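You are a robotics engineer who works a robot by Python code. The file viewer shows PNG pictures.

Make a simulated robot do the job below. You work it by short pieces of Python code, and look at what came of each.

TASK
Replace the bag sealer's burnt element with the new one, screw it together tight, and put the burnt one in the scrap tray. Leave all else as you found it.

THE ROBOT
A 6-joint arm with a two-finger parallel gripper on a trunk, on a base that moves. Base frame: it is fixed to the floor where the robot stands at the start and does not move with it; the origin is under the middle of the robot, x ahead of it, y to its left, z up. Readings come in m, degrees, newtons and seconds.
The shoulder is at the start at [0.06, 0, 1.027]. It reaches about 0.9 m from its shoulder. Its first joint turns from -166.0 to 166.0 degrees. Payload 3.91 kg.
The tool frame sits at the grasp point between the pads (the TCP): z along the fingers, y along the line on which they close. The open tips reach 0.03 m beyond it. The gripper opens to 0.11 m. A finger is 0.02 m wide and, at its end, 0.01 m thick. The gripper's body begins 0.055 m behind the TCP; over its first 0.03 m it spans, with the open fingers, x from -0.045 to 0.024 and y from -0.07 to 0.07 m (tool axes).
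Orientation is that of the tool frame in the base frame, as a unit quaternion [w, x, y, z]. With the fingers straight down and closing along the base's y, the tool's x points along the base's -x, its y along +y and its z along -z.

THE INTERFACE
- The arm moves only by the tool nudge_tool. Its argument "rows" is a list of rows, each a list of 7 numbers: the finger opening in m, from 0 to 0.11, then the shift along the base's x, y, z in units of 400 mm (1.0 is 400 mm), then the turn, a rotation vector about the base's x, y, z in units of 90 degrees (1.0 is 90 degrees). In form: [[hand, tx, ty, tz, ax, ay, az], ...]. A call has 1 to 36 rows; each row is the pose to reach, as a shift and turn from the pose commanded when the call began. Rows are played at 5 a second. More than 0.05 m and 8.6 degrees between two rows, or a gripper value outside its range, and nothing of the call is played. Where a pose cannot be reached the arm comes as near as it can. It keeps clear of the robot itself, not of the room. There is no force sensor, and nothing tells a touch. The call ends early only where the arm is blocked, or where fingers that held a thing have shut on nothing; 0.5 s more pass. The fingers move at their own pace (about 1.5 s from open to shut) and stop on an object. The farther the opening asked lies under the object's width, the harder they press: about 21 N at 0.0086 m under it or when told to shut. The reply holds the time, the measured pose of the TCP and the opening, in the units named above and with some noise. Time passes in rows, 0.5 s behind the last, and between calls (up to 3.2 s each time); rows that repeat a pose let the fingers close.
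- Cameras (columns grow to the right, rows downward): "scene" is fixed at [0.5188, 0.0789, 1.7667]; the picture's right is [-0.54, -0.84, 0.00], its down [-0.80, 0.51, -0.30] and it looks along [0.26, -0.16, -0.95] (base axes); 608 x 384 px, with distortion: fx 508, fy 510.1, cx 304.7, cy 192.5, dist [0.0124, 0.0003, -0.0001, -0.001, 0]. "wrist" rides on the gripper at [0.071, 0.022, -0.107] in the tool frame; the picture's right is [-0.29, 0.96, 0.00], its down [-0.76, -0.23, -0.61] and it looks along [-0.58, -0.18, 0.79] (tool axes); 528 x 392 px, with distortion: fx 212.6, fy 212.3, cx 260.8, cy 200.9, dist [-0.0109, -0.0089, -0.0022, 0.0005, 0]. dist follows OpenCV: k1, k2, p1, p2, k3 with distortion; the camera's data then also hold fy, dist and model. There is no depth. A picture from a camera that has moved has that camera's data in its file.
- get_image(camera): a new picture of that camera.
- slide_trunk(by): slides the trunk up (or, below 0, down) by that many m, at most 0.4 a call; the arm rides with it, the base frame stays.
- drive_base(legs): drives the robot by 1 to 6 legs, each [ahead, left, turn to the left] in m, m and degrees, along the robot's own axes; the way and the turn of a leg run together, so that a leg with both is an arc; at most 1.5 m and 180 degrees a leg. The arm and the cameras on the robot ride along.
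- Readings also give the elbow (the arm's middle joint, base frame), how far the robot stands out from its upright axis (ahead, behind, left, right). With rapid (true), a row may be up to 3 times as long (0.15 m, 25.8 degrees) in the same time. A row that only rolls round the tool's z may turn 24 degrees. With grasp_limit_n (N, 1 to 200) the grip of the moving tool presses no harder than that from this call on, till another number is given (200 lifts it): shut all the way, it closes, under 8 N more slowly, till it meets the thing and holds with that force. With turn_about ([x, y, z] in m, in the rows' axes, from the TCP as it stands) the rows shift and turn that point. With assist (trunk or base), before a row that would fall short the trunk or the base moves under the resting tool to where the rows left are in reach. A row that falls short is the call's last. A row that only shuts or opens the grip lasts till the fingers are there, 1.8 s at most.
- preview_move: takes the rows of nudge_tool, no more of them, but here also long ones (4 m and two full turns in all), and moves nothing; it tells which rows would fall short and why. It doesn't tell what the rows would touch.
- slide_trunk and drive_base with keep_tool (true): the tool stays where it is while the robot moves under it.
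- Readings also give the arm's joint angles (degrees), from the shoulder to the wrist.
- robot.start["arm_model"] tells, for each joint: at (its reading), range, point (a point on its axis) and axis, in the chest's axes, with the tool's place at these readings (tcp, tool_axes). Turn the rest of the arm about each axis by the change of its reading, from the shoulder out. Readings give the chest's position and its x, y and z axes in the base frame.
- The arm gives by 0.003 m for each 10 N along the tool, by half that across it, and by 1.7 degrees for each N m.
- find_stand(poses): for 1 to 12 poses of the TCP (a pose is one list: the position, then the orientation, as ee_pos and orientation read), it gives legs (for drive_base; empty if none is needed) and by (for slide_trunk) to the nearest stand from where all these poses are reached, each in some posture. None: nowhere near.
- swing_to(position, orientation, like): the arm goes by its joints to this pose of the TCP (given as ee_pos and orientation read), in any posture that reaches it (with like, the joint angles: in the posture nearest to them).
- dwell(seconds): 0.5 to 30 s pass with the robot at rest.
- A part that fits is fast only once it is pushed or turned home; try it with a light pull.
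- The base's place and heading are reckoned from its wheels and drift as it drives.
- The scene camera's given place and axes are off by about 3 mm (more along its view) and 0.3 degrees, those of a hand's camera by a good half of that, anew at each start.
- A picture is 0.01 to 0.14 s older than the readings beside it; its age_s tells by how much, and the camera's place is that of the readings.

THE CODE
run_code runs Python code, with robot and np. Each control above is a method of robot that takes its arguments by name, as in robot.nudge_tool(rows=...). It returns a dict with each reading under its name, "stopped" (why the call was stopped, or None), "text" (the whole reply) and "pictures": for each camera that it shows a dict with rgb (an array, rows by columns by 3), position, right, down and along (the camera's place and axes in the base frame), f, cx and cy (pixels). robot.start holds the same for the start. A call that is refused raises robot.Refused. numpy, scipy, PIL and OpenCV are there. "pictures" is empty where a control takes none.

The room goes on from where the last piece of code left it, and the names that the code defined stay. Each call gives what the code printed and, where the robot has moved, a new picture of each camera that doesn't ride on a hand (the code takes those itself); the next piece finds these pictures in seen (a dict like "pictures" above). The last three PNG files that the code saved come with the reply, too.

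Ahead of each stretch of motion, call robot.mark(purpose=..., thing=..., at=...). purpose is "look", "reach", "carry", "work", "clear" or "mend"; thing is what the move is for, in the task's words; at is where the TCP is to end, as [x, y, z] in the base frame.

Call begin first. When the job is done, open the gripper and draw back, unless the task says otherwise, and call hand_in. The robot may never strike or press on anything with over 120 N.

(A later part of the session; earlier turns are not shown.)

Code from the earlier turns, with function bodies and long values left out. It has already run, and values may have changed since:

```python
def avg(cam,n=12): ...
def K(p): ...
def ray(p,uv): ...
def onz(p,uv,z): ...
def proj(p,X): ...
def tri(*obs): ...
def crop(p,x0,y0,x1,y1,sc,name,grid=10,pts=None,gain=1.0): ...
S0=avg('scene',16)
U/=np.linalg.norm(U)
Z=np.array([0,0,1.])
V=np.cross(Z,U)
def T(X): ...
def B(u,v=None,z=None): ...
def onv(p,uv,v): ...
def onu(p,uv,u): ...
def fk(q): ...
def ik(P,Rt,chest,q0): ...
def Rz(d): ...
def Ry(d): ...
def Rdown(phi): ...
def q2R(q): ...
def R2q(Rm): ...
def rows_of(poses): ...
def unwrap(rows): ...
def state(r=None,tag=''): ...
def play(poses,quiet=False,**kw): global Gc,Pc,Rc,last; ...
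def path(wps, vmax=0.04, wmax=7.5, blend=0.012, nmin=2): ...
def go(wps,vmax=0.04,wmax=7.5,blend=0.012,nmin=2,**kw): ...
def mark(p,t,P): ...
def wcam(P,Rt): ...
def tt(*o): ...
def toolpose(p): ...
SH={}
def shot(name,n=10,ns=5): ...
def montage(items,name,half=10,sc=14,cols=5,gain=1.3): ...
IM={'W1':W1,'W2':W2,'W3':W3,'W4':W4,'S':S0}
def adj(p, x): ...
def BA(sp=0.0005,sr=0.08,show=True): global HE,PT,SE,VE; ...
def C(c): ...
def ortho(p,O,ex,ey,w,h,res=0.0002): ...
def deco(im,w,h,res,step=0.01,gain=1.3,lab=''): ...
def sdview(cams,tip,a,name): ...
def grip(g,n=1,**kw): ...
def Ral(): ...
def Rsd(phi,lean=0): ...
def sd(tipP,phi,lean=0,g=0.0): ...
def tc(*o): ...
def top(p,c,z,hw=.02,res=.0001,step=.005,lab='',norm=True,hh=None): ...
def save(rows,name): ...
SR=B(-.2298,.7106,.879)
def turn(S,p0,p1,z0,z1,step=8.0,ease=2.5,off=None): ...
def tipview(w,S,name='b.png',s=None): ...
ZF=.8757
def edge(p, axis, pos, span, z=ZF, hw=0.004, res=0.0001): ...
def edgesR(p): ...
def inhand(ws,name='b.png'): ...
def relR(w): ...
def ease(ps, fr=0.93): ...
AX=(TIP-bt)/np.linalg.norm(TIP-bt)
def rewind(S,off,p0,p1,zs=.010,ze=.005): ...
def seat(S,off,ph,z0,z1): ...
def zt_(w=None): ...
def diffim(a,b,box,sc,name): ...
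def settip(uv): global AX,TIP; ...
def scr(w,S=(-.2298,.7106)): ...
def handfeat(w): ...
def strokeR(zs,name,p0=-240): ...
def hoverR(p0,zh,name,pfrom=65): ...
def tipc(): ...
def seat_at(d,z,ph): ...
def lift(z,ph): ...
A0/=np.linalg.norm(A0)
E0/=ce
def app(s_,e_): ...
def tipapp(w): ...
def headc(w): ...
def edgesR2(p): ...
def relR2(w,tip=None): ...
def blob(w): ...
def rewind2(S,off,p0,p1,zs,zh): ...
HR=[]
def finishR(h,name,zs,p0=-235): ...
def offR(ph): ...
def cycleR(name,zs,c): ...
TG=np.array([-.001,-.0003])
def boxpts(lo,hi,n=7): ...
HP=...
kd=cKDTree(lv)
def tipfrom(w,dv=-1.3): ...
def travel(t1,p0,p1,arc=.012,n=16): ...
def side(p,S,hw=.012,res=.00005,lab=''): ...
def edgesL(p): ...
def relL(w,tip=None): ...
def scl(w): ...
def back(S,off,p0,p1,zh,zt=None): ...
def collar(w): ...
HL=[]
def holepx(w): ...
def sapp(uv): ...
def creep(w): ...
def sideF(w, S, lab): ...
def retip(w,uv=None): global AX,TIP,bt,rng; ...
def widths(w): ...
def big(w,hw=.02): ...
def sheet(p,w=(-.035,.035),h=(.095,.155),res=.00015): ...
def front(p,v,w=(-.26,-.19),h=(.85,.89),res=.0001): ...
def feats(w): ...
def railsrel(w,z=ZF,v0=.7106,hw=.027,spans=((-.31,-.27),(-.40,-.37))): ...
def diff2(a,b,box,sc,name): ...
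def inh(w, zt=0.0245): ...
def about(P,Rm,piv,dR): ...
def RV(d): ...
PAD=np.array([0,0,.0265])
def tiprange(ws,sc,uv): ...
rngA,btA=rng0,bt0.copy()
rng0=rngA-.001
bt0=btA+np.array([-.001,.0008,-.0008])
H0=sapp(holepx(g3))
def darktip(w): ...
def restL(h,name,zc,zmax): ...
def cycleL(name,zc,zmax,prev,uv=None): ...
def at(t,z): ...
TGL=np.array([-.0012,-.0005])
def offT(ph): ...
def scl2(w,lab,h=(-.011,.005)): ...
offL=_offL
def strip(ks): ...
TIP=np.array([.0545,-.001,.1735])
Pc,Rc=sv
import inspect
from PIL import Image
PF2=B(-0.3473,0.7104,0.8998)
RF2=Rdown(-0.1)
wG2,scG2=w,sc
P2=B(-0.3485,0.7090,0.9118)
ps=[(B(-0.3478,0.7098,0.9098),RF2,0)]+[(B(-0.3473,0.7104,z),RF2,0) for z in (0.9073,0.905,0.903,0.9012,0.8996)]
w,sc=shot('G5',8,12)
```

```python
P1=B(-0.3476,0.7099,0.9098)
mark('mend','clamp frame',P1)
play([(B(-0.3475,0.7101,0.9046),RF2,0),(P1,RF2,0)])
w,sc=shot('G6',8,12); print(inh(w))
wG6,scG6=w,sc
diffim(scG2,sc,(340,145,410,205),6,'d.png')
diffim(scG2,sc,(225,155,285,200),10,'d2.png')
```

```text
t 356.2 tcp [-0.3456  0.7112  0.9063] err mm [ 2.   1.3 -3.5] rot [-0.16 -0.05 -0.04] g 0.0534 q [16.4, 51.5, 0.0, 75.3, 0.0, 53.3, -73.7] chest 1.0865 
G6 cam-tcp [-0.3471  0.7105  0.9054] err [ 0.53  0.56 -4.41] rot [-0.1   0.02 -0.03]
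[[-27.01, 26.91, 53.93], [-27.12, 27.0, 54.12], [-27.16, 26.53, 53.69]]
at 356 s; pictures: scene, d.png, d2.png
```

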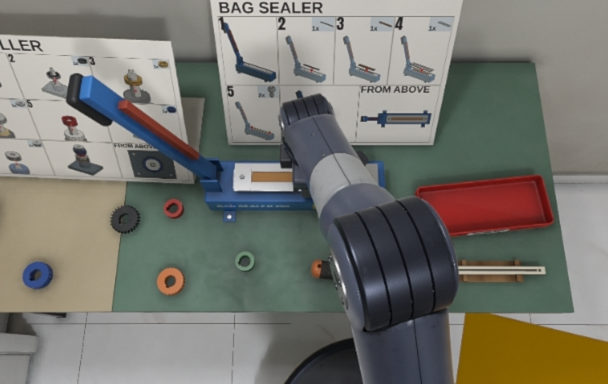

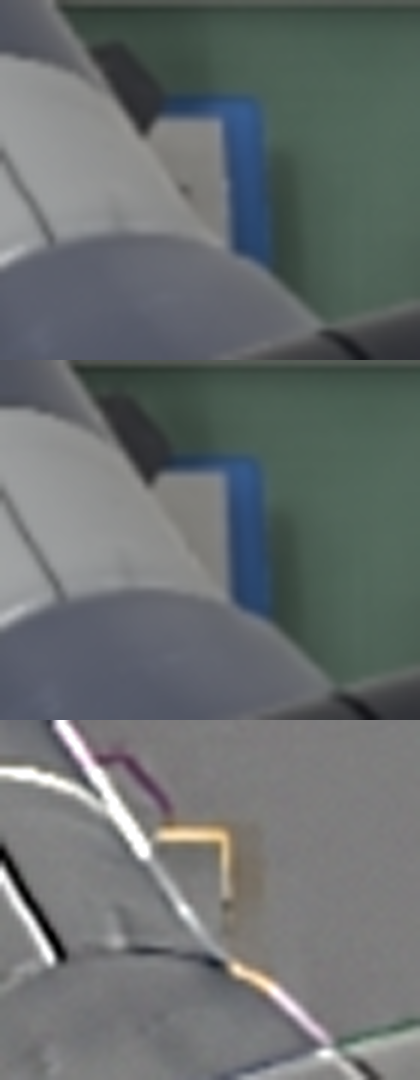

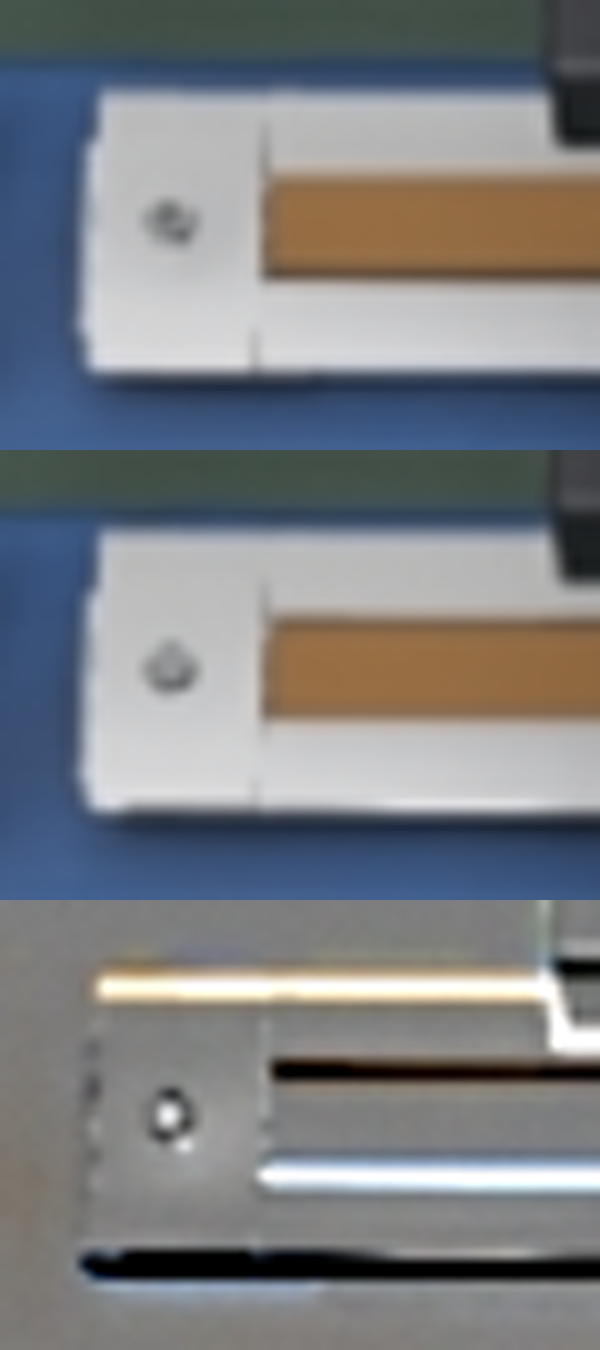

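```python
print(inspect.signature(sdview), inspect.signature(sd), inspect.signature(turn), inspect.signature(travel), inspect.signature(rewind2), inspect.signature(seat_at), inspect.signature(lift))
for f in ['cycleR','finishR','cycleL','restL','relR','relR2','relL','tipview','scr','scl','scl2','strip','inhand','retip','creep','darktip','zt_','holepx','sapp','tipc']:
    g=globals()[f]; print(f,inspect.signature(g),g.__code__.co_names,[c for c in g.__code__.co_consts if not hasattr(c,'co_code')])
p3=SH['p3']
print(T(p3['Pc']))
Image.fromarray(np.clip(p3['w']['rgb'],0,255).astype(np.uint8)).resize((1056,784),Image.LANCZOS).save('w.png')
Image.fromarray(np.clip(p3['s']['rgb'],0,255).astype(np.uint8)).resize((1216,768),Image.LANCZOS).save('s.png')
for k in ['g1','g2','g3','m0','p3','f10']:
    print(k,np.round(T(SH[k]['Pc']),4),SH[k]['r']['joint angles'])
```

```text
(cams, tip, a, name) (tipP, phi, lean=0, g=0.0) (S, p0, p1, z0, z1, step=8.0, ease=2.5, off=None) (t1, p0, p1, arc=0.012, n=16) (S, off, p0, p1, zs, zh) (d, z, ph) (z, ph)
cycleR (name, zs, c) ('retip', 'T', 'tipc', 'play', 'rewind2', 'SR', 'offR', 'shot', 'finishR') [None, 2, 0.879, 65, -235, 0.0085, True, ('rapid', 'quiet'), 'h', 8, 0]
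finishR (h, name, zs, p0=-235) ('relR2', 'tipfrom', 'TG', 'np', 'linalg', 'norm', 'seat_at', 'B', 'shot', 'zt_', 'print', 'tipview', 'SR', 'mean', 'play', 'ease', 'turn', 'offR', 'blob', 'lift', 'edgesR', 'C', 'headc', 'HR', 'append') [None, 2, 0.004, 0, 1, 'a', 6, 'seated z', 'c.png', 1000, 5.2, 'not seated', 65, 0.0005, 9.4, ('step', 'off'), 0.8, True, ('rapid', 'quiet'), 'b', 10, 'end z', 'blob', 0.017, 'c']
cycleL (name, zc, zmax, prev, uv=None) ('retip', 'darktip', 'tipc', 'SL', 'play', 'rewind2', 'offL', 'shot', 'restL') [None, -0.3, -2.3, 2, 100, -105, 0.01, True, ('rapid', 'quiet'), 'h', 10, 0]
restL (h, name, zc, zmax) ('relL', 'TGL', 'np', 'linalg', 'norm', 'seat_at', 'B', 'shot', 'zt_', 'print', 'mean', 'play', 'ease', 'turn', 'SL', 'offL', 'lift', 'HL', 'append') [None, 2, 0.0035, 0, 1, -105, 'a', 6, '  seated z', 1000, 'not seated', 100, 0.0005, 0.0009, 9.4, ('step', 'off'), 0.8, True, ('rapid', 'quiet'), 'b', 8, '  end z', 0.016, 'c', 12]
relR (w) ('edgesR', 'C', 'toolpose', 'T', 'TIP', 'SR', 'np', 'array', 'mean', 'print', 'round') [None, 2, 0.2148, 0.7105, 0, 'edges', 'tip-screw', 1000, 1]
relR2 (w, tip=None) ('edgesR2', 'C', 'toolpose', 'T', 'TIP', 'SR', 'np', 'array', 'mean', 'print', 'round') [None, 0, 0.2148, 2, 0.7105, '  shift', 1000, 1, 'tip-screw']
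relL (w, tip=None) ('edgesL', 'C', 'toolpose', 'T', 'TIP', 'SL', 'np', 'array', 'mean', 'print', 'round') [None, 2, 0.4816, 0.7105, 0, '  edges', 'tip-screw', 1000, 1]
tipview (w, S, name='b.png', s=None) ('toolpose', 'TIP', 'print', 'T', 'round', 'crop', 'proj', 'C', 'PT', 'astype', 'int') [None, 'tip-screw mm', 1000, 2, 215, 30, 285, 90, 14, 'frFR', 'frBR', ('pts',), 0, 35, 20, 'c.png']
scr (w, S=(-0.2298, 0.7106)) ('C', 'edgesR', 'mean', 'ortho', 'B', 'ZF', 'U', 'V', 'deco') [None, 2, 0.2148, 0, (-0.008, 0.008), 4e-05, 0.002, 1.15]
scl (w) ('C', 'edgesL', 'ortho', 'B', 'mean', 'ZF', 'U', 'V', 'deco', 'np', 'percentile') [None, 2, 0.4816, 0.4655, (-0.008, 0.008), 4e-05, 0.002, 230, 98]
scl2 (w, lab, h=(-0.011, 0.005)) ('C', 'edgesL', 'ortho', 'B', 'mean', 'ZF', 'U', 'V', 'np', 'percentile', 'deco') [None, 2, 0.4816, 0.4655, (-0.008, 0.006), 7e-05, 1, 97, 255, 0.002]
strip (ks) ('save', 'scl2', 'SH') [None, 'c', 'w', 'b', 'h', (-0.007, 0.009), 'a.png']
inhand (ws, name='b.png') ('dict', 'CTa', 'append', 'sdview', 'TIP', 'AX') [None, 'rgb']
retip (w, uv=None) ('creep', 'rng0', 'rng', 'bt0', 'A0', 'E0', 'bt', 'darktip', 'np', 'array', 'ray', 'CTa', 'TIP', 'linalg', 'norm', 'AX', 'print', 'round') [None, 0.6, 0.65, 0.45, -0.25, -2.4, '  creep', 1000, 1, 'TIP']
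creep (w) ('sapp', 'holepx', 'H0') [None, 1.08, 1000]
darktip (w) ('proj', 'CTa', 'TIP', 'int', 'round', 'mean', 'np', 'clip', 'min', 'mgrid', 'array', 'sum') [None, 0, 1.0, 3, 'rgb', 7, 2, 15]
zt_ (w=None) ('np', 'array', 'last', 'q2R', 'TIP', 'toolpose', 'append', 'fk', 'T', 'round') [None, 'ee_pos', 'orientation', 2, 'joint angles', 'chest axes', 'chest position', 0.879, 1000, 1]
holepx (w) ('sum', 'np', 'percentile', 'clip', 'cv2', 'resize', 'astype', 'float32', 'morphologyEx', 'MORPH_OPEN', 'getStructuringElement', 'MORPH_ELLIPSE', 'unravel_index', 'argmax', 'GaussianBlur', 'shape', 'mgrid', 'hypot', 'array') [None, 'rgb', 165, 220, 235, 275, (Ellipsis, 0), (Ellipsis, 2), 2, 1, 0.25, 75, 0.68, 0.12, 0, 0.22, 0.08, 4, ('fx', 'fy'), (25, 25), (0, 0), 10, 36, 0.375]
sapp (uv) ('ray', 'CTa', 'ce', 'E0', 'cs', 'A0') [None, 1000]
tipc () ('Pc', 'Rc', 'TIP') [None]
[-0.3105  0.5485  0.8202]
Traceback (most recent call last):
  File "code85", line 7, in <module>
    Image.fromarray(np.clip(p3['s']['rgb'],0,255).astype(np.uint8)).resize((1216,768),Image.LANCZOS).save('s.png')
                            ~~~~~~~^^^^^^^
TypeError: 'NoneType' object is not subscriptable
at 356 s; pictures: w.png
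```

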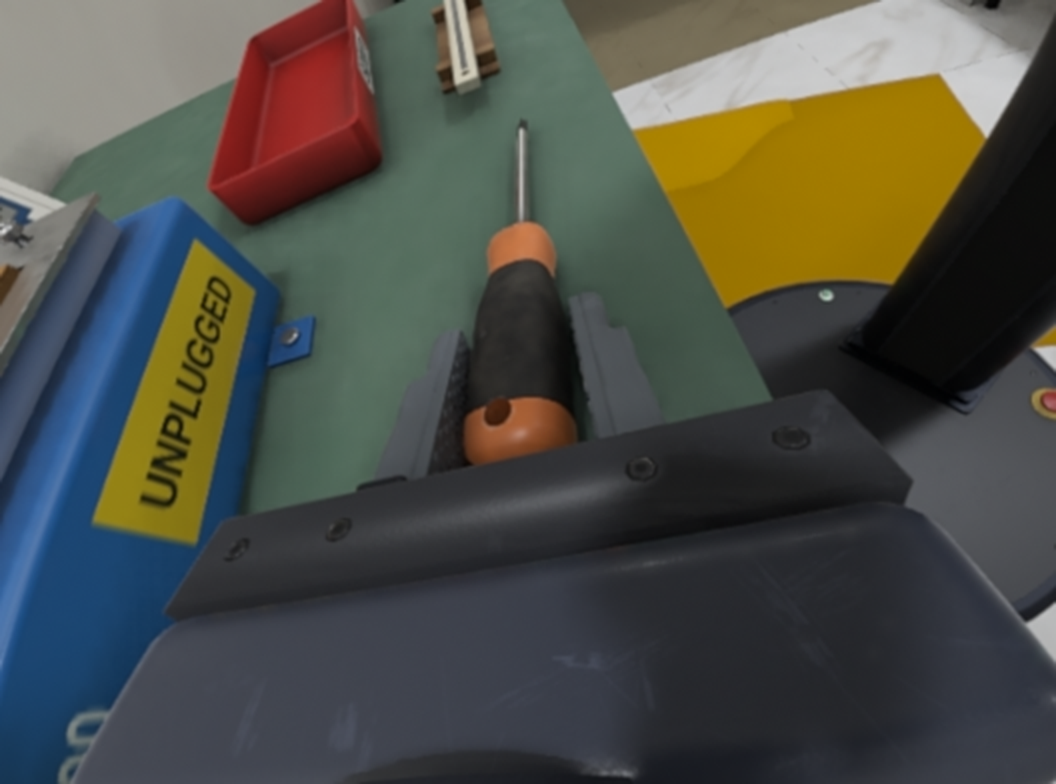

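```python
for k in ['g1','g2','g3','m0','p3','f10','r8h','r8a','r8b','r8c','l0','m1a','m1b','m1c','m7b','m7c']:
    print(k,np.round(T(SH[k]['Pc']),4),np.round(SH[k]['r']['joint angles'],0),round(SH[k]['r']['gripper_width'],4))
c=C(p3['w'])
tp=onz(c,(261.5,59.8),.8047); print(tp, T(tp))
c0=C(SH['G0']['w'])
a=top(c0,(-0.31,0.548),0.814,hw=0.04,res=0.0002,step=0.01)
b=top(c,(-0.22,0.54),0.809,hw=0.12,res=0.0003,step=0.02,hh=0.04)
save([[a],[b]],'a.png')
def big(w): return np.clip(w['rgb'],0,255).astype(np.uint8)
Image.fromarray(np.vstack([np.hstack([big(SH['g1']['w']),big(SH['g2']['w'])]),np.hstack([big(SH['g3']['w']),big(SH['m0']['w'])])])).save('b.png')
print('TIP',TIP,'AX',AX,'rng0',rng0,rngA,'bt0',bt0,btA,'H0',H0,'offR',offR,'offL',offL,'TG',TG,'TGL',TGL)
print(HR);print(HL)
```

```text
g1 [-0.345  0.545  0.865] [-12.  67.   0.  83. -40.  88. -21.] 0.0549
g2 [-0.3095  0.5455  0.8205] [ -9.  73.   0.  84. -44.  83. -17.] 0.0498
g3 [-0.3095  0.5455  0.8205] [ -9.  73.   0.  84. -44.  83. -17.] 0.0333
m0 [-0.4698  0.7027  1.0662] [ -2.  38.   0.  70. -18.  60.  57.] 0.033
p3 [-0.3105  0.5485  0.8202] [ -8.  73.   0.  82. -43.  84. -18.] 0.038
f10 [-0.3473  0.7101  0.915 ] [ 16.  51.   0.  75.  -0.  55. -74.] 0.0658
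r8h [-0.2333  0.7154  1.0691] [ 26.  46.   0.  56.  -9.  96. 153.] 0.0331
r8a [-0.2338  0.7145  1.0606] [ 25.  46.   0.  56.  -9.  95. 153.] 0.0331
r8b [-0.2278  0.7148  1.0611] [  33.   47.    0.   56.    8.   96. -156.] 0.033
r8c [-0.2278  0.7148  1.0776] [  33.   46.    0.   54.    8.   98. -155.] 0.033
l0 [-0.4683  0.7044  1.0691] [ -1.  38.   0.  69. -17.  61.  56.] 0.033
m1a [-0.4697  0.7039  1.0537] [ -2.  38.   0.  71. -19.  59.  57.] 0.033
m1b [-0.4674  0.7184  1.0535] [   7.   61.    0.   30.    6.  108. -164.] 0.033
m1c [-0.4674  0.7184  1.0727] [   7.   61.    0.   28.    6.  111. -163.] 0.033
m7b [-0.4674  0.7172  1.0581] [   7.   61.    0.   31.    6.  108. -162.] 0.0327
m7c [-0.4674  0.7172  1.0747] [   7.   60.    0.   28.    6.  111. -163.] 0.0327
[ 0.518  -0.1654  0.8047] [-0.1377  0.5261  0.8047]
Traceback (most recent call last):
  File "code86", line 8, in <module>
    save([[a],[b]],'a.png')
    ~~~~^^^^^^^^^^^^^^^^^^^
  File "code18", line 16, in save
    def save(rows,name): Image.fromarray(np.vstack([np.hstack(r) for r in rows])).save(name)
                                         ~~~~~~~~~^^^^^^^^^^^^^^^^^^^^^^^^^^^^^^
ValueError: all the input array dimensions except for the concatenation axis must match exactly, but along dimension 1, the array at index 0 has size 400 and the array at index 1 has size 800
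at 356 s; pictures: none, as the robot has not moved
```

```python
def save(rows,name):
    R_=[]
    for r in rows:
        h=max(x.shape[0] for x in r)
        R_.append(np.hstack([np.pad(x,((0,h-x.shape[0]),(0,0),(0,0))) for x in r]))
    W=max(x.shape[1] for x in R_)
    Image.fromarray(np.vstack([np.pad(x,((0,0),(0,W-x.shape[1]),(0,0))) for x in R_]).astype(np.uint8)).save(name)
save([[a],[b]],'a.png')
def big(w): return np.clip(w['rgb'],0,255).astype(np.uint8)
save([[big(SH['g1']['w']),big(SH['g2']['w'])],[big(SH['g3']['w']),big(SH['m0']['w'])]],'b.png')
print('TIP',TIP,'AX',AX,'rng0',rng0,rngA,'bt0',bt0,btA,'H0',H0,'offR',offR,'offL',offL,'TG',TG,'TGL',TGL)
print(HR);print(HL)
print(A0,E0,PAD)
import dis
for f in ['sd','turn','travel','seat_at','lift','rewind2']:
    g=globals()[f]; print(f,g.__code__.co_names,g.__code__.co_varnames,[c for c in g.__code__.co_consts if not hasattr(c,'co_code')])
import linecache
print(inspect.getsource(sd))
```

```text
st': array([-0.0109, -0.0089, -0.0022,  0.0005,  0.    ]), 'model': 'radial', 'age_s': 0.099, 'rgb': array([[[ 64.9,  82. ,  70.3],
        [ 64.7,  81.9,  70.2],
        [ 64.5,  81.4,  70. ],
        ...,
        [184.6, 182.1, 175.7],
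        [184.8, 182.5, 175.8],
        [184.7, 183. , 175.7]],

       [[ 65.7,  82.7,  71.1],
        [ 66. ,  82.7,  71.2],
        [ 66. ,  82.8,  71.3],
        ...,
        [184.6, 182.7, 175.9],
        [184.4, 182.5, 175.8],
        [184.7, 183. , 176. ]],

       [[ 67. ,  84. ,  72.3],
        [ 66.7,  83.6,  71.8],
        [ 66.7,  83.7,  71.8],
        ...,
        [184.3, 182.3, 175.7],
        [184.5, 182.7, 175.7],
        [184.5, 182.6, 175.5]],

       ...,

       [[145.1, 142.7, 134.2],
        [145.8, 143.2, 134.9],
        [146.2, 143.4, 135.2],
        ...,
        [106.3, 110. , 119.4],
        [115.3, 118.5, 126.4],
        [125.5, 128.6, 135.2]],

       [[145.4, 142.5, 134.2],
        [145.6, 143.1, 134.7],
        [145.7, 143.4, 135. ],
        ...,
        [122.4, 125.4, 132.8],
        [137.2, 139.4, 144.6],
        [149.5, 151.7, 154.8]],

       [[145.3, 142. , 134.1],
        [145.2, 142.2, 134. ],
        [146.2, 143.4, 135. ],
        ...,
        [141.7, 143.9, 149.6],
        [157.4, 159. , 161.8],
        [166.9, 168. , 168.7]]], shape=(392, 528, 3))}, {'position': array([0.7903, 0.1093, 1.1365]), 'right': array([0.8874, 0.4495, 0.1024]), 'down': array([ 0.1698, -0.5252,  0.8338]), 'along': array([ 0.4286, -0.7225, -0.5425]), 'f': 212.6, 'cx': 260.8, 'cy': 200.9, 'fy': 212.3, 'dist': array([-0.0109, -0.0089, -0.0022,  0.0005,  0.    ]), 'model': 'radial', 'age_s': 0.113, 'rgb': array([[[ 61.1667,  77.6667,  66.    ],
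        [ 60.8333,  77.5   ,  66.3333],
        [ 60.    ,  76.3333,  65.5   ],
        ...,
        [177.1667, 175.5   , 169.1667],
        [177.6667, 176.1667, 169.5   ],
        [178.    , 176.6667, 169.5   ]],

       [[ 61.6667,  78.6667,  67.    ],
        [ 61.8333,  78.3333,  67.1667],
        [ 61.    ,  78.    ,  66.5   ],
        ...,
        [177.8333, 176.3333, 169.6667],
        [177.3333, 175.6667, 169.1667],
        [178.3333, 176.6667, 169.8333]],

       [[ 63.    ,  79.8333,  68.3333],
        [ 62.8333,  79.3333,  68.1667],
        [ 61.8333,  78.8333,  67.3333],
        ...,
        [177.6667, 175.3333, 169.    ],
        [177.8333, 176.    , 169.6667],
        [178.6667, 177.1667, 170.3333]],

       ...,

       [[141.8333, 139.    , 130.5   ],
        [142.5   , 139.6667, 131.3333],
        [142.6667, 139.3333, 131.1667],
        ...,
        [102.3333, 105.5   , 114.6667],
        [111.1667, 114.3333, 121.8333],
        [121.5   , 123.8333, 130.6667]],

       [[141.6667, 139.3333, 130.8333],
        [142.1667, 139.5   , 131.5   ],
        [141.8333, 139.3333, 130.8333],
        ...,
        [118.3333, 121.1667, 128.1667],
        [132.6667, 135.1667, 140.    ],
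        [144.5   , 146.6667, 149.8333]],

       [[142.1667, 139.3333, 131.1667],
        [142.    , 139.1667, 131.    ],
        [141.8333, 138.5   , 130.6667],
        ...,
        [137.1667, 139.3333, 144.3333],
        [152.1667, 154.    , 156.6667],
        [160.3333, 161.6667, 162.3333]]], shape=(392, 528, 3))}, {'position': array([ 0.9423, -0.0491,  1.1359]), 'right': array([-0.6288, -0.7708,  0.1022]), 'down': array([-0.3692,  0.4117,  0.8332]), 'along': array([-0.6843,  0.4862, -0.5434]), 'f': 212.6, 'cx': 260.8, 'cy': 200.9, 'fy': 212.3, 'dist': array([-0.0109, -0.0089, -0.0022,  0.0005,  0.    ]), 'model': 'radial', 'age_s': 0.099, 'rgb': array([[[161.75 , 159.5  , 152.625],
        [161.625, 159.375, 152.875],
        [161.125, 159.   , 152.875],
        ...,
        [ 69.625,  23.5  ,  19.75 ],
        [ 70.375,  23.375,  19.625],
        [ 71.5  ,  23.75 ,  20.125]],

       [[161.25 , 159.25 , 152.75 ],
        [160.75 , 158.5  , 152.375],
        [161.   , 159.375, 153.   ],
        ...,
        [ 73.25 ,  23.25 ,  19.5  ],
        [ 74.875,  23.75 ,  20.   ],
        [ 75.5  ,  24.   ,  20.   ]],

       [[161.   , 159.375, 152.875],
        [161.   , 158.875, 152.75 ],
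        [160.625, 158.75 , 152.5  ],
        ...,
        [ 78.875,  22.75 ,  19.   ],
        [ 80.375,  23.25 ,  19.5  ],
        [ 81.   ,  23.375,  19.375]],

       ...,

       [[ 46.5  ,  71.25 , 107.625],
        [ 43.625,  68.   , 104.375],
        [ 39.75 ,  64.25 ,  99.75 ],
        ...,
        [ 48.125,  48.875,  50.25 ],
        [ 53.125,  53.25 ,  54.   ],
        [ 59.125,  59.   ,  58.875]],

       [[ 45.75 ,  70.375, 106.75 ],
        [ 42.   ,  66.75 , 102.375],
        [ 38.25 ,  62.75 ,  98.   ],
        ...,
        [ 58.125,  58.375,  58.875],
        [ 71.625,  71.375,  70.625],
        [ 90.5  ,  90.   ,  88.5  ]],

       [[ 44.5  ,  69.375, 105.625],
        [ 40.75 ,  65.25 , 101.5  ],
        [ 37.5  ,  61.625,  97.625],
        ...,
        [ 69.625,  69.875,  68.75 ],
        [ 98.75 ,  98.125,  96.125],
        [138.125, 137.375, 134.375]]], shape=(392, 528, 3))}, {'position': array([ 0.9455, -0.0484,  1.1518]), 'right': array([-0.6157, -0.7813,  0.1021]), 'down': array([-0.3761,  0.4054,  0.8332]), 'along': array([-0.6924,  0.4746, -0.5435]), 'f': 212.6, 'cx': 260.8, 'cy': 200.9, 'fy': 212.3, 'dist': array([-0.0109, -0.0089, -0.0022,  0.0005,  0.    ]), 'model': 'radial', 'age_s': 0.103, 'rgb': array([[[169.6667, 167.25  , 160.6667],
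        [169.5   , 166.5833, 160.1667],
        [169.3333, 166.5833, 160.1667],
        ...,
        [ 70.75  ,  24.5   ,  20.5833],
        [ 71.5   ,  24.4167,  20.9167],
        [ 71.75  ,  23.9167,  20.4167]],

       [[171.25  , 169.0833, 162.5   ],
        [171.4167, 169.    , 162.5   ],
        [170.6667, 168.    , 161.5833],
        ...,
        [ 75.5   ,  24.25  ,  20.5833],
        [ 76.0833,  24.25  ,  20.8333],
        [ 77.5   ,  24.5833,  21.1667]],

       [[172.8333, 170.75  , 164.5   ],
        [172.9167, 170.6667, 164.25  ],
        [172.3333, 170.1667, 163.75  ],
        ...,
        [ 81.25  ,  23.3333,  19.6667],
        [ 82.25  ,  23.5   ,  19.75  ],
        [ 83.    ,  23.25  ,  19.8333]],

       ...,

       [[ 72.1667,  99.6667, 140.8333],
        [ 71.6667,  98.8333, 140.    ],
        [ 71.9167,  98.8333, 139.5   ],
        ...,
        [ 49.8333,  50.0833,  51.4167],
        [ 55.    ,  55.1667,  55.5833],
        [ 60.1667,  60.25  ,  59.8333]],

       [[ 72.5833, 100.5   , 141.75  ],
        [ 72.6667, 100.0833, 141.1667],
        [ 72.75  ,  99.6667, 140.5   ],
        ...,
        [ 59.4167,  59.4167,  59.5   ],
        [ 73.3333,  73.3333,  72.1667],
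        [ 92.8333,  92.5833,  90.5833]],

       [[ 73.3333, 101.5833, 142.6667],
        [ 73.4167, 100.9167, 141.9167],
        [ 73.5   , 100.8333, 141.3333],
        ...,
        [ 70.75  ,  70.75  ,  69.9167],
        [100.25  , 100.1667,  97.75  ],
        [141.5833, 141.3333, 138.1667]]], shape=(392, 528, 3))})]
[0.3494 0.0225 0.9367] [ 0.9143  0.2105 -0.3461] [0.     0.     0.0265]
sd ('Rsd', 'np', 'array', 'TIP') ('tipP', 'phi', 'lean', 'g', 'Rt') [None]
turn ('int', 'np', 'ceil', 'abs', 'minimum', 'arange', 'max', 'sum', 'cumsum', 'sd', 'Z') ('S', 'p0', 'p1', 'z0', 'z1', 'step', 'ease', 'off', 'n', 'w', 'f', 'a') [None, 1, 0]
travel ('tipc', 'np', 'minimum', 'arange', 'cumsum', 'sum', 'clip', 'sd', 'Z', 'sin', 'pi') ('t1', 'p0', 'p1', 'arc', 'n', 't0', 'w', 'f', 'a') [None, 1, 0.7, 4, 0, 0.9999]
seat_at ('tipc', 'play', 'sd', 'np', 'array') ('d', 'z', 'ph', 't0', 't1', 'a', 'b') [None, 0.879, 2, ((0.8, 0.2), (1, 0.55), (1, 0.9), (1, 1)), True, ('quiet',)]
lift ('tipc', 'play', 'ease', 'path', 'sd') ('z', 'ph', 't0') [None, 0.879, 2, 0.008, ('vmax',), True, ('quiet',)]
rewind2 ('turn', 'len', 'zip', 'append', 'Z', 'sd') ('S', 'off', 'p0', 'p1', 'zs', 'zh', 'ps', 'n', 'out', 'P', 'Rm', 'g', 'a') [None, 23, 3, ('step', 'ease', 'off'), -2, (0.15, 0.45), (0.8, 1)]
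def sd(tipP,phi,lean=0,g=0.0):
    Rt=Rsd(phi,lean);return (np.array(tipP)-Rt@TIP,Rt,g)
at 356 s; pictures: a.png, b.png
```

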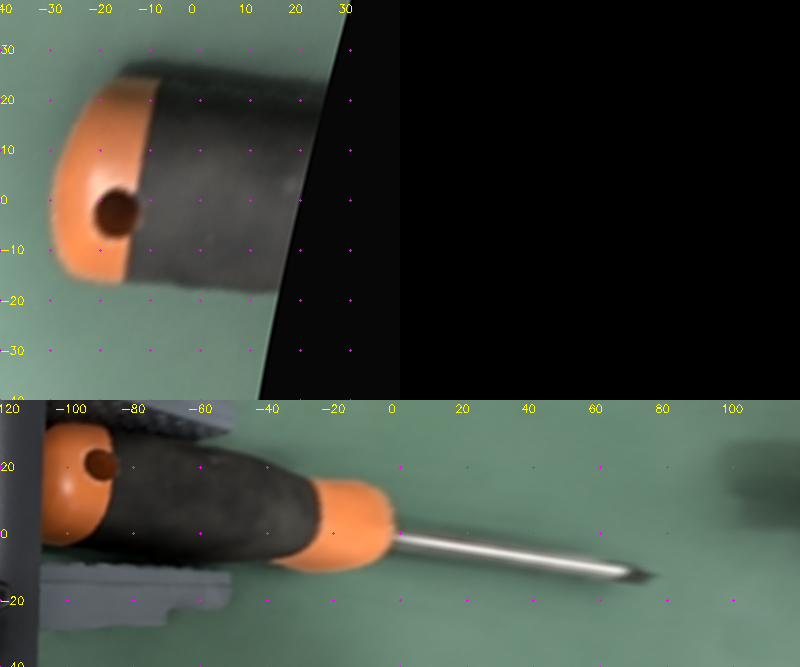

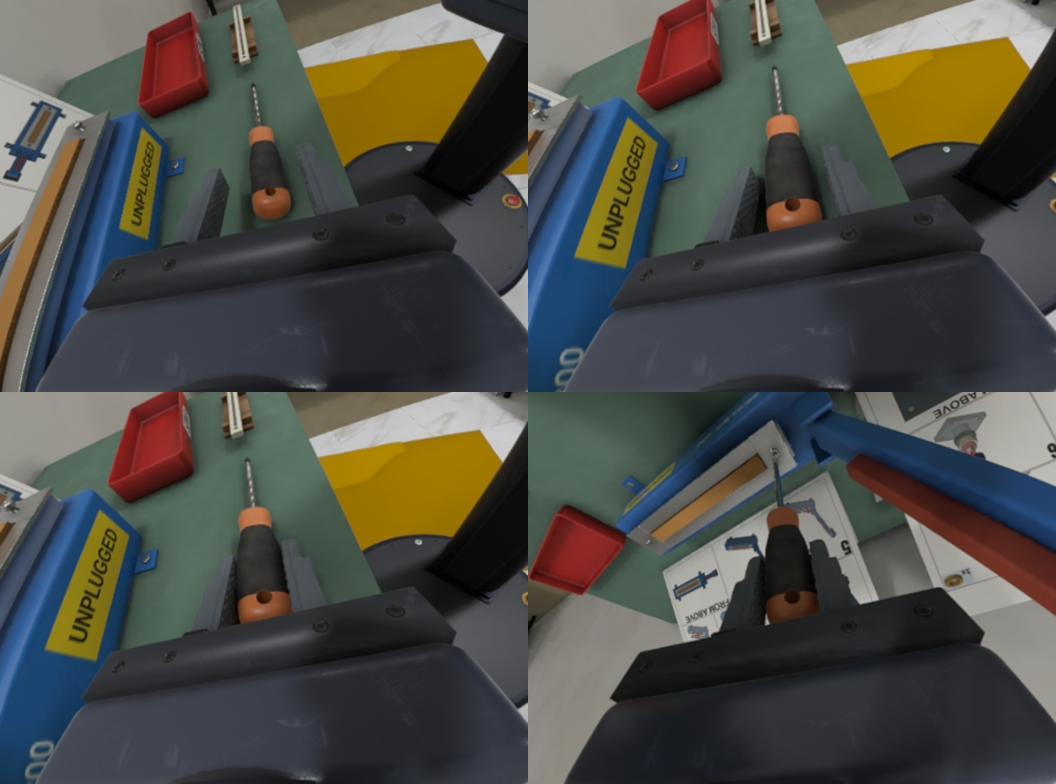

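```python
def sideL(w,lab):
    e=edgesL(C(w));S=B(e[:2].mean()+.4816-.4655,e[2:].mean(),ZF);return side(C(w),S,hw=.009,res=.0001,lab=lab)
def sideR(w,lab,f=edgesR):
    e=f(C(w));S=B(e[:2].mean()+.2148-.2298,e[2:].mean(),ZF);return side(C(w),S,hw=.009,res=.0001,lab=lab)
r1=[sideL(SH[k]['w'],k) for k in ['l1c','l3c','l5c','l7c','l9c','l10c','l11c']]
r2=[sideL(SH['m%dc'%i]['w'],'m%d'%i) for i in range(1,8)]
r3=[sideR(SH['r%dc'%i]['w'],'r%d'%i) for i in range(4,9)]
r4=[side(C(SH[k]['w']),SR,hw=.012,res=.00012,lab=k) for k in ['p1','p2','g1','g2','g3','p3']]
save([r1,r2,r3,r4],'a.png')
for k in ['4','5','6','7','8','9','10','11','12','13','14','15','16','17','18','p1','p2','f1','f2']: print(k,np.round(T(SH[k]['Pc']),4),SH[k]['r']['joint angles'][-1])
print([ (k,np.round(T(toolpose(IM[k])[0]),3)) for k in IM if k!='S'])
```

```text
Traceback (most recent call last):
  File "code91", line 5, in <module>
    r1=[sideL(SH[k]['w'],k) for k in ['l1c','l3c','l5c','l7c','l9c','l10c','l11c']]
              ~~^^^
KeyError: 'l3c'
at 356 s; pictures: none, as the robot has not moved
```

```python
r1=[sideL(SH[k]['w'],k) for k in ['l1c','l6c','l7c','l8c','l9c','l10c','l11c']]
r2=[sideL(SH['m%dc'%i]['w'],'m%d'%i) for i in range(1,8)]
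r3=[sideR(SH['r%dc'%i]['w'],'r%d'%i) for i in range(4,9)]
r4=[side(C(SH[k]['w']),SR,hw=.012,res=.00012,lab=k) for k in ['p1','p2','g1','g2','g3','p3']]
save([r1,r2,r3,r4],'a.png')
for k in ['4','5','6','7','8','9','10','11','12','13','14','15','16','17','18','p1','p2','f1','f2']: print(k,np.round(T(SH[k]['Pc']),4),SH[k]['r']['joint angles'][-1])
```

```text
4 [-0.345  0.551  0.865] -21.3
5 [-0.3075  0.548   0.8207] -18.0
6 [-0.3075  0.548   0.8207] -18.1
7 [-0.2238  0.7055  1.0822] -68.1
8 [-0.2362  0.7164  1.0642] 135.9
9 [-0.2365  0.7151  1.0552] 136.2
10 [-0.2357  0.7023  1.0542] 42.9
11 [-0.2259  0.7172  1.0542] -156.7
12 [-0.2259  0.7172  1.0682] -156.4
13 [-0.2373  0.7149  1.0551] 136.2
14 [-0.2263  0.7164  1.0556] -156.5
15 [-0.2263  0.7164  1.0681] -156.2
16 [-0.2368  0.7147  1.0562] 136.1
17 [-0.2271  0.7162  1.0562] -156.2
18 [-0.2271  0.7162  1.0702] -155.9
p1 [-0.3155  0.548   0.8268] -18.1
p2 [-0.3155  0.548   0.8203] -17.9
f1 [-0.34  0.62  0.93] -40.1
f2 [-0.3478  0.7106  0.975 ] -73.7
at 356 s; pictures: a.png
```

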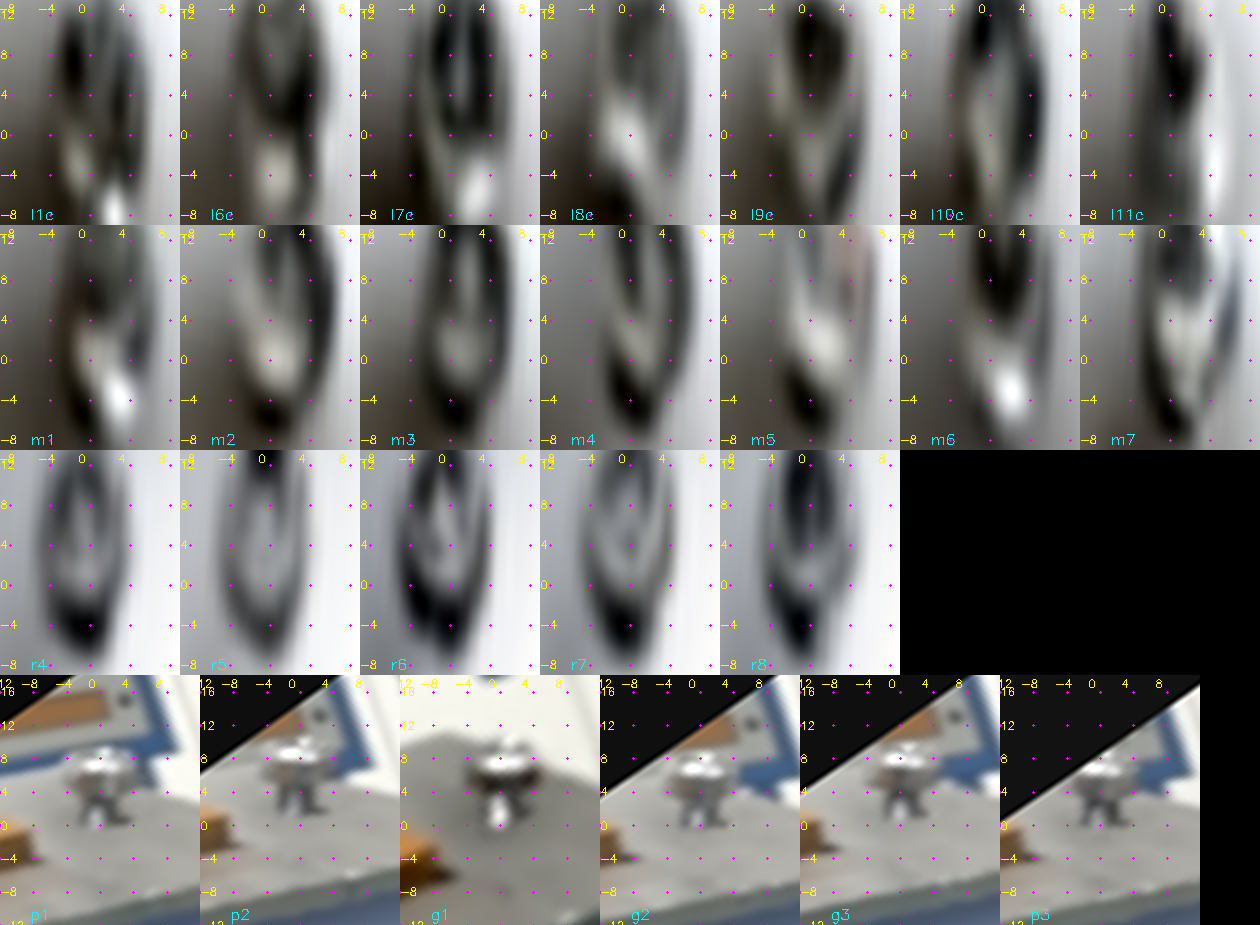

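```python
print(type(kd),HP.shape,HP.min(0),HP.max(0),T(kd.data.min(0)),kd.data.shape)
def clr(ps): return round(min(kd.query(P+HP@Rm.T)[0].min() for P,Rm,g in ps),4)
Rg=Rdown(-7)@Ry(66.8)
Ppre=B(-.348,.552,.865)
wps=[(B(-.3473,.7104,.925),RF2,.066),(B(-.342,.63,.925),Rdown(-3)@Ry(25),.06),(B(-.346,.565,.895),Rdown(-6)@Ry(55),.055),(Ppre,Rg,.055)]
ps=path(wps,vmax=[.012,.035,.035,.025],wmax=8)
print(len(ps),clr(ps), clr([(Pc,Rc,0)]))
print(min((P+HP@Rm.T)[:,2].min() for P,Rm,g in ps))
```

```text
<class 'scipy.spatial._ckdtree.cKDTree'> (1715, 3) [-0.045 -0.07  -0.25 ] [0.098 0.07  0.03 ] [-0.2419 -0.9176  0.9   ] (297, 3)
12 1.2829 1.4344
0.8421521186412086
at 356 s; pictures: none, as the robot has not moved
```

```python
MT=np.array([U,V,Z])
def clr(ps): return round(min(kd.query((P+HP@Rm.T)@MT.T)[0].min() for P,Rm,g in ps),4)
print(clr(ps),clr([(Pc,Rc,0)]))
assert clr(ps)>0.03
Pd=B(-0.3479,0.7097,0.8997)
mark('mend','clamp frame',Pd)
play([(B(-0.3477,0.7098,0.905),RF2,0),(B(-0.3479,0.7097,0.9015),RF2,0),(Pd,RF2,0)])
w,sc=shot('G7',6,6);railsrel(w)
grip(.066,quiet=True)
w,sc=shot('G8',6,10);railsrel(w)
mark('reach','screwdriver',Ppre)
go(wps,vmax=[.012,.035,.035,.025],wmax=8)
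w,sc=shot('h1',8,6)
Image.fromarray(big(w)).resize((1056,784),Image.LANCZOS).save('w.png')
tp=B(-.1377,.5261,.8047);bu=B(-.340,.551,.814);ax=(tp-bu)/np.linalg.norm(tp-bu)
sdview([C(w),C(sc)],tp,ax,'a.png')
```

```text
0.0429 0.1202
 t 357.1 tcp [-0.3477  0.7113  0.9023] err mm [0.2 1.6 2.6] rot [0.18 0.56 0.01] g 0.0535 q [16.4, 51.9, 0.0, 75.4, 0.6, 52.5, -74.0] chest 1.087 
G7 cam-tcp [-0.348   0.7104  0.9016] err [-0.12  0.73  1.89] rot [0.08 0.37 0.02]
rails [[-0.29, 0.7108, 0.0548], [-0.385, 0.7109, 0.0541]] dv mm 0.47 yaw 0.02
G8 cam-tcp [-0.3478  0.7103  0.9008] err [0.12 0.57 1.07] rot [ 0.04 -0.11 -0.08]
rails [[-0.29, 0.7107, 0.0545], [-0.385, 0.7111, 0.0541]] dv mm 0.69 yaw -0.03
 t 360.6 tcp [-0.3497  0.5529  0.8665] err mm [-1.7  0.9  1.5] rot [-0.13 -0.2   0.16] g 0.0544 q [-10.1, 69.4, 0.0, 76.8, -36.6, 93.6, -21.2] chest 1.0859 
h1 cam-tcp [-0.3495  0.5522  0.8649] err [-1.49  0.17 -0.14] rot [-0.13 -0.05  0.05]
at 361 s; pictures: scene, w.png, a.png
```

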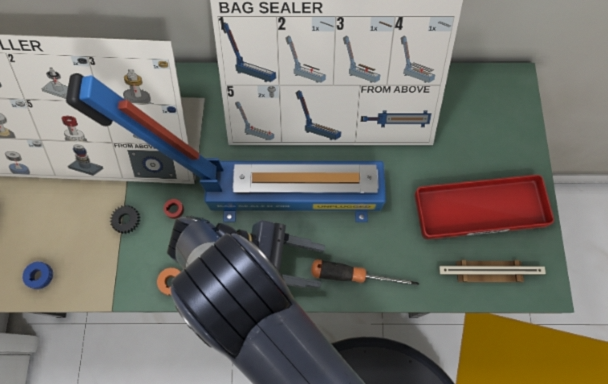

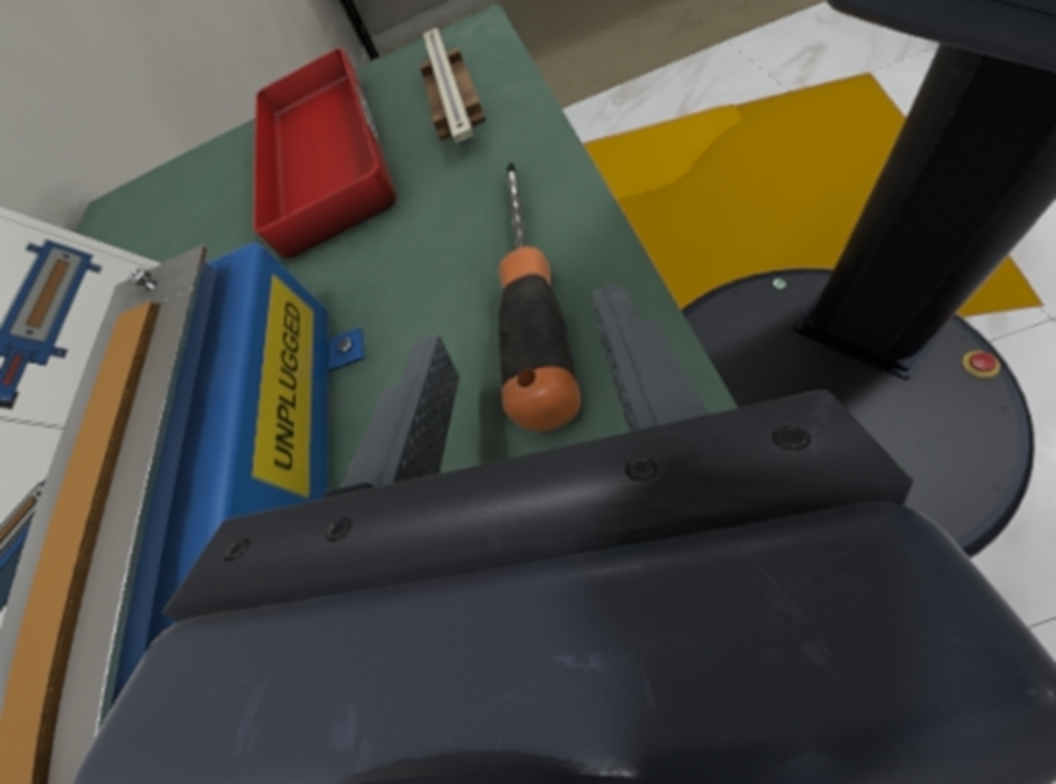

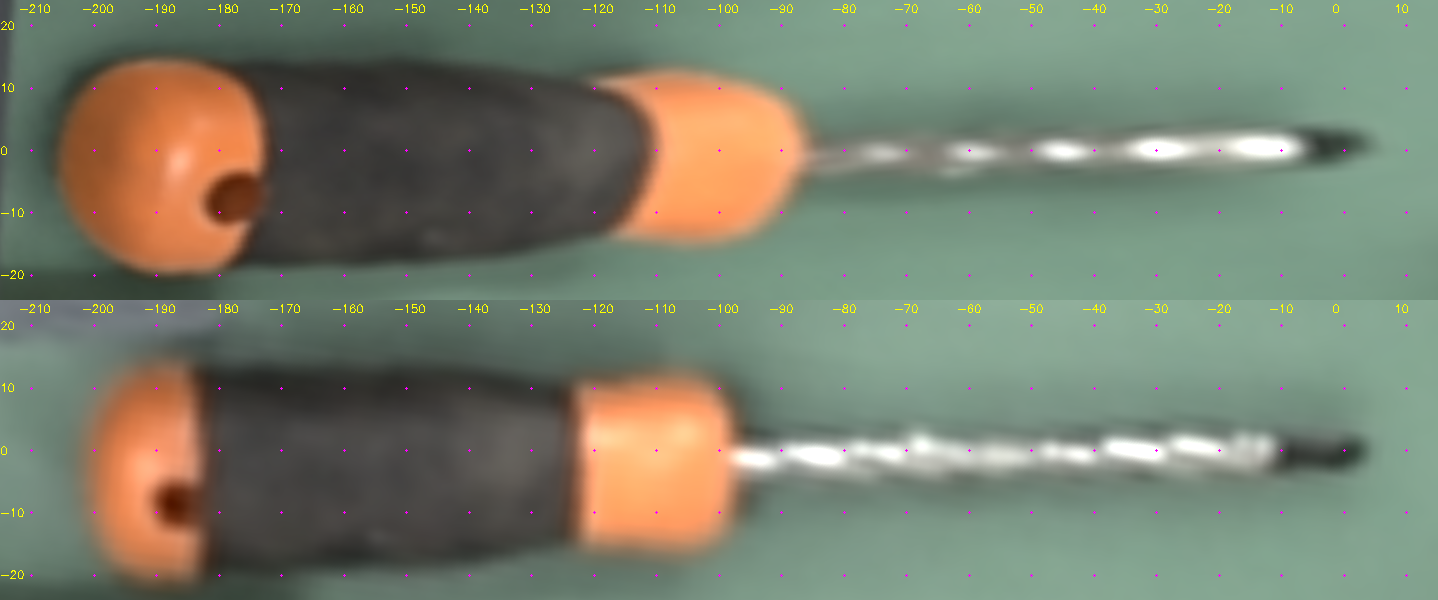

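```python
for s_ in [S0,SH['g1']['s'],sc]:
    if s_ is not None: print(edgesL(C(s_)),edgesR(C(s_)))
Rg=Rdown(-8)@Ry(66.8);Pg=B(-.3092,.5498,.8205)
mark('reach','screwdriver',Pg)
play(ease(path([(B(-.319,.551,.835),Rg,.05),(Pg,Rg,.05)],vmax=[.02,.008])))
w,sc=shot('h2',6,6)
grip(0)
w3,sc3=shot('h3',10,8)
save([[big(w),big(w3)]],'w.png')
crop(w3,230,50,270,85,20,'a.png',grid=5)
rng0=rngA;bt0=btA.copy();H0=sapp(holepx(SH['g3']['w']))
print(holepx(w3),holepx(SH['g3']['w']),holepx(SH['6']['w']),sapp(holepx(w3)),H0,sapp(holepx(SH['6']['w'])))
retip(w3,(248,64))
inhand([SH['6']['w'],SH['g3']['w'],w3])
```

```text
[-0.481  -0.4806  0.6832  0.7377] [-0.2145 -0.2143  0.683   0.7377]
[-0.4802 -0.4802  0.6842  0.7389] [-0.2138 -0.2138  0.6833  0.738 ]
[-0.4814 -0.4815  0.6831  0.7377] [-0.2148 -0.2155  0.6823  0.7373]
 t 362.6 tcp [-0.3097  0.5506  0.8214] err mm [-0.5  0.8  0.9] rot [-0.09 -0.23  0.15] g 0.0498 q [-6.4, 74.1, 0.0, 78.9, -38.9, 87.5, -18.1] chest 1.0859 
h2 cam-tcp [-0.3093  0.5498  0.8225] err [-0.09  0.05  2.05] rot [-0.06 -0.19  0.06]
 t 363.4 tcp [-0.3083  0.5508  0.8212] err mm [0.9 1.  0.7] rot [-0.22 -0.14  0.18] g 0.0331 q [-6.3, 73.9, 0.0, 79.1, -38.9, 87.4, -18.3] chest 1.086 
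h3 cam-tcp [-0.3096  0.5501  0.8225] err [-0.43  0.28  1.99] rot [-0.15 -0.08  0.07]
[254.0472 206.1069] [263.6584 204.6977] [252.9317 203.4791] -183.5558582547444 -183.23629741337385 -181.51719378547102
  creep -0.3 TIP [0.0542 0.0022 0.1706]
at 363 s; pictures: scene, w.png, a.png, b.png
```

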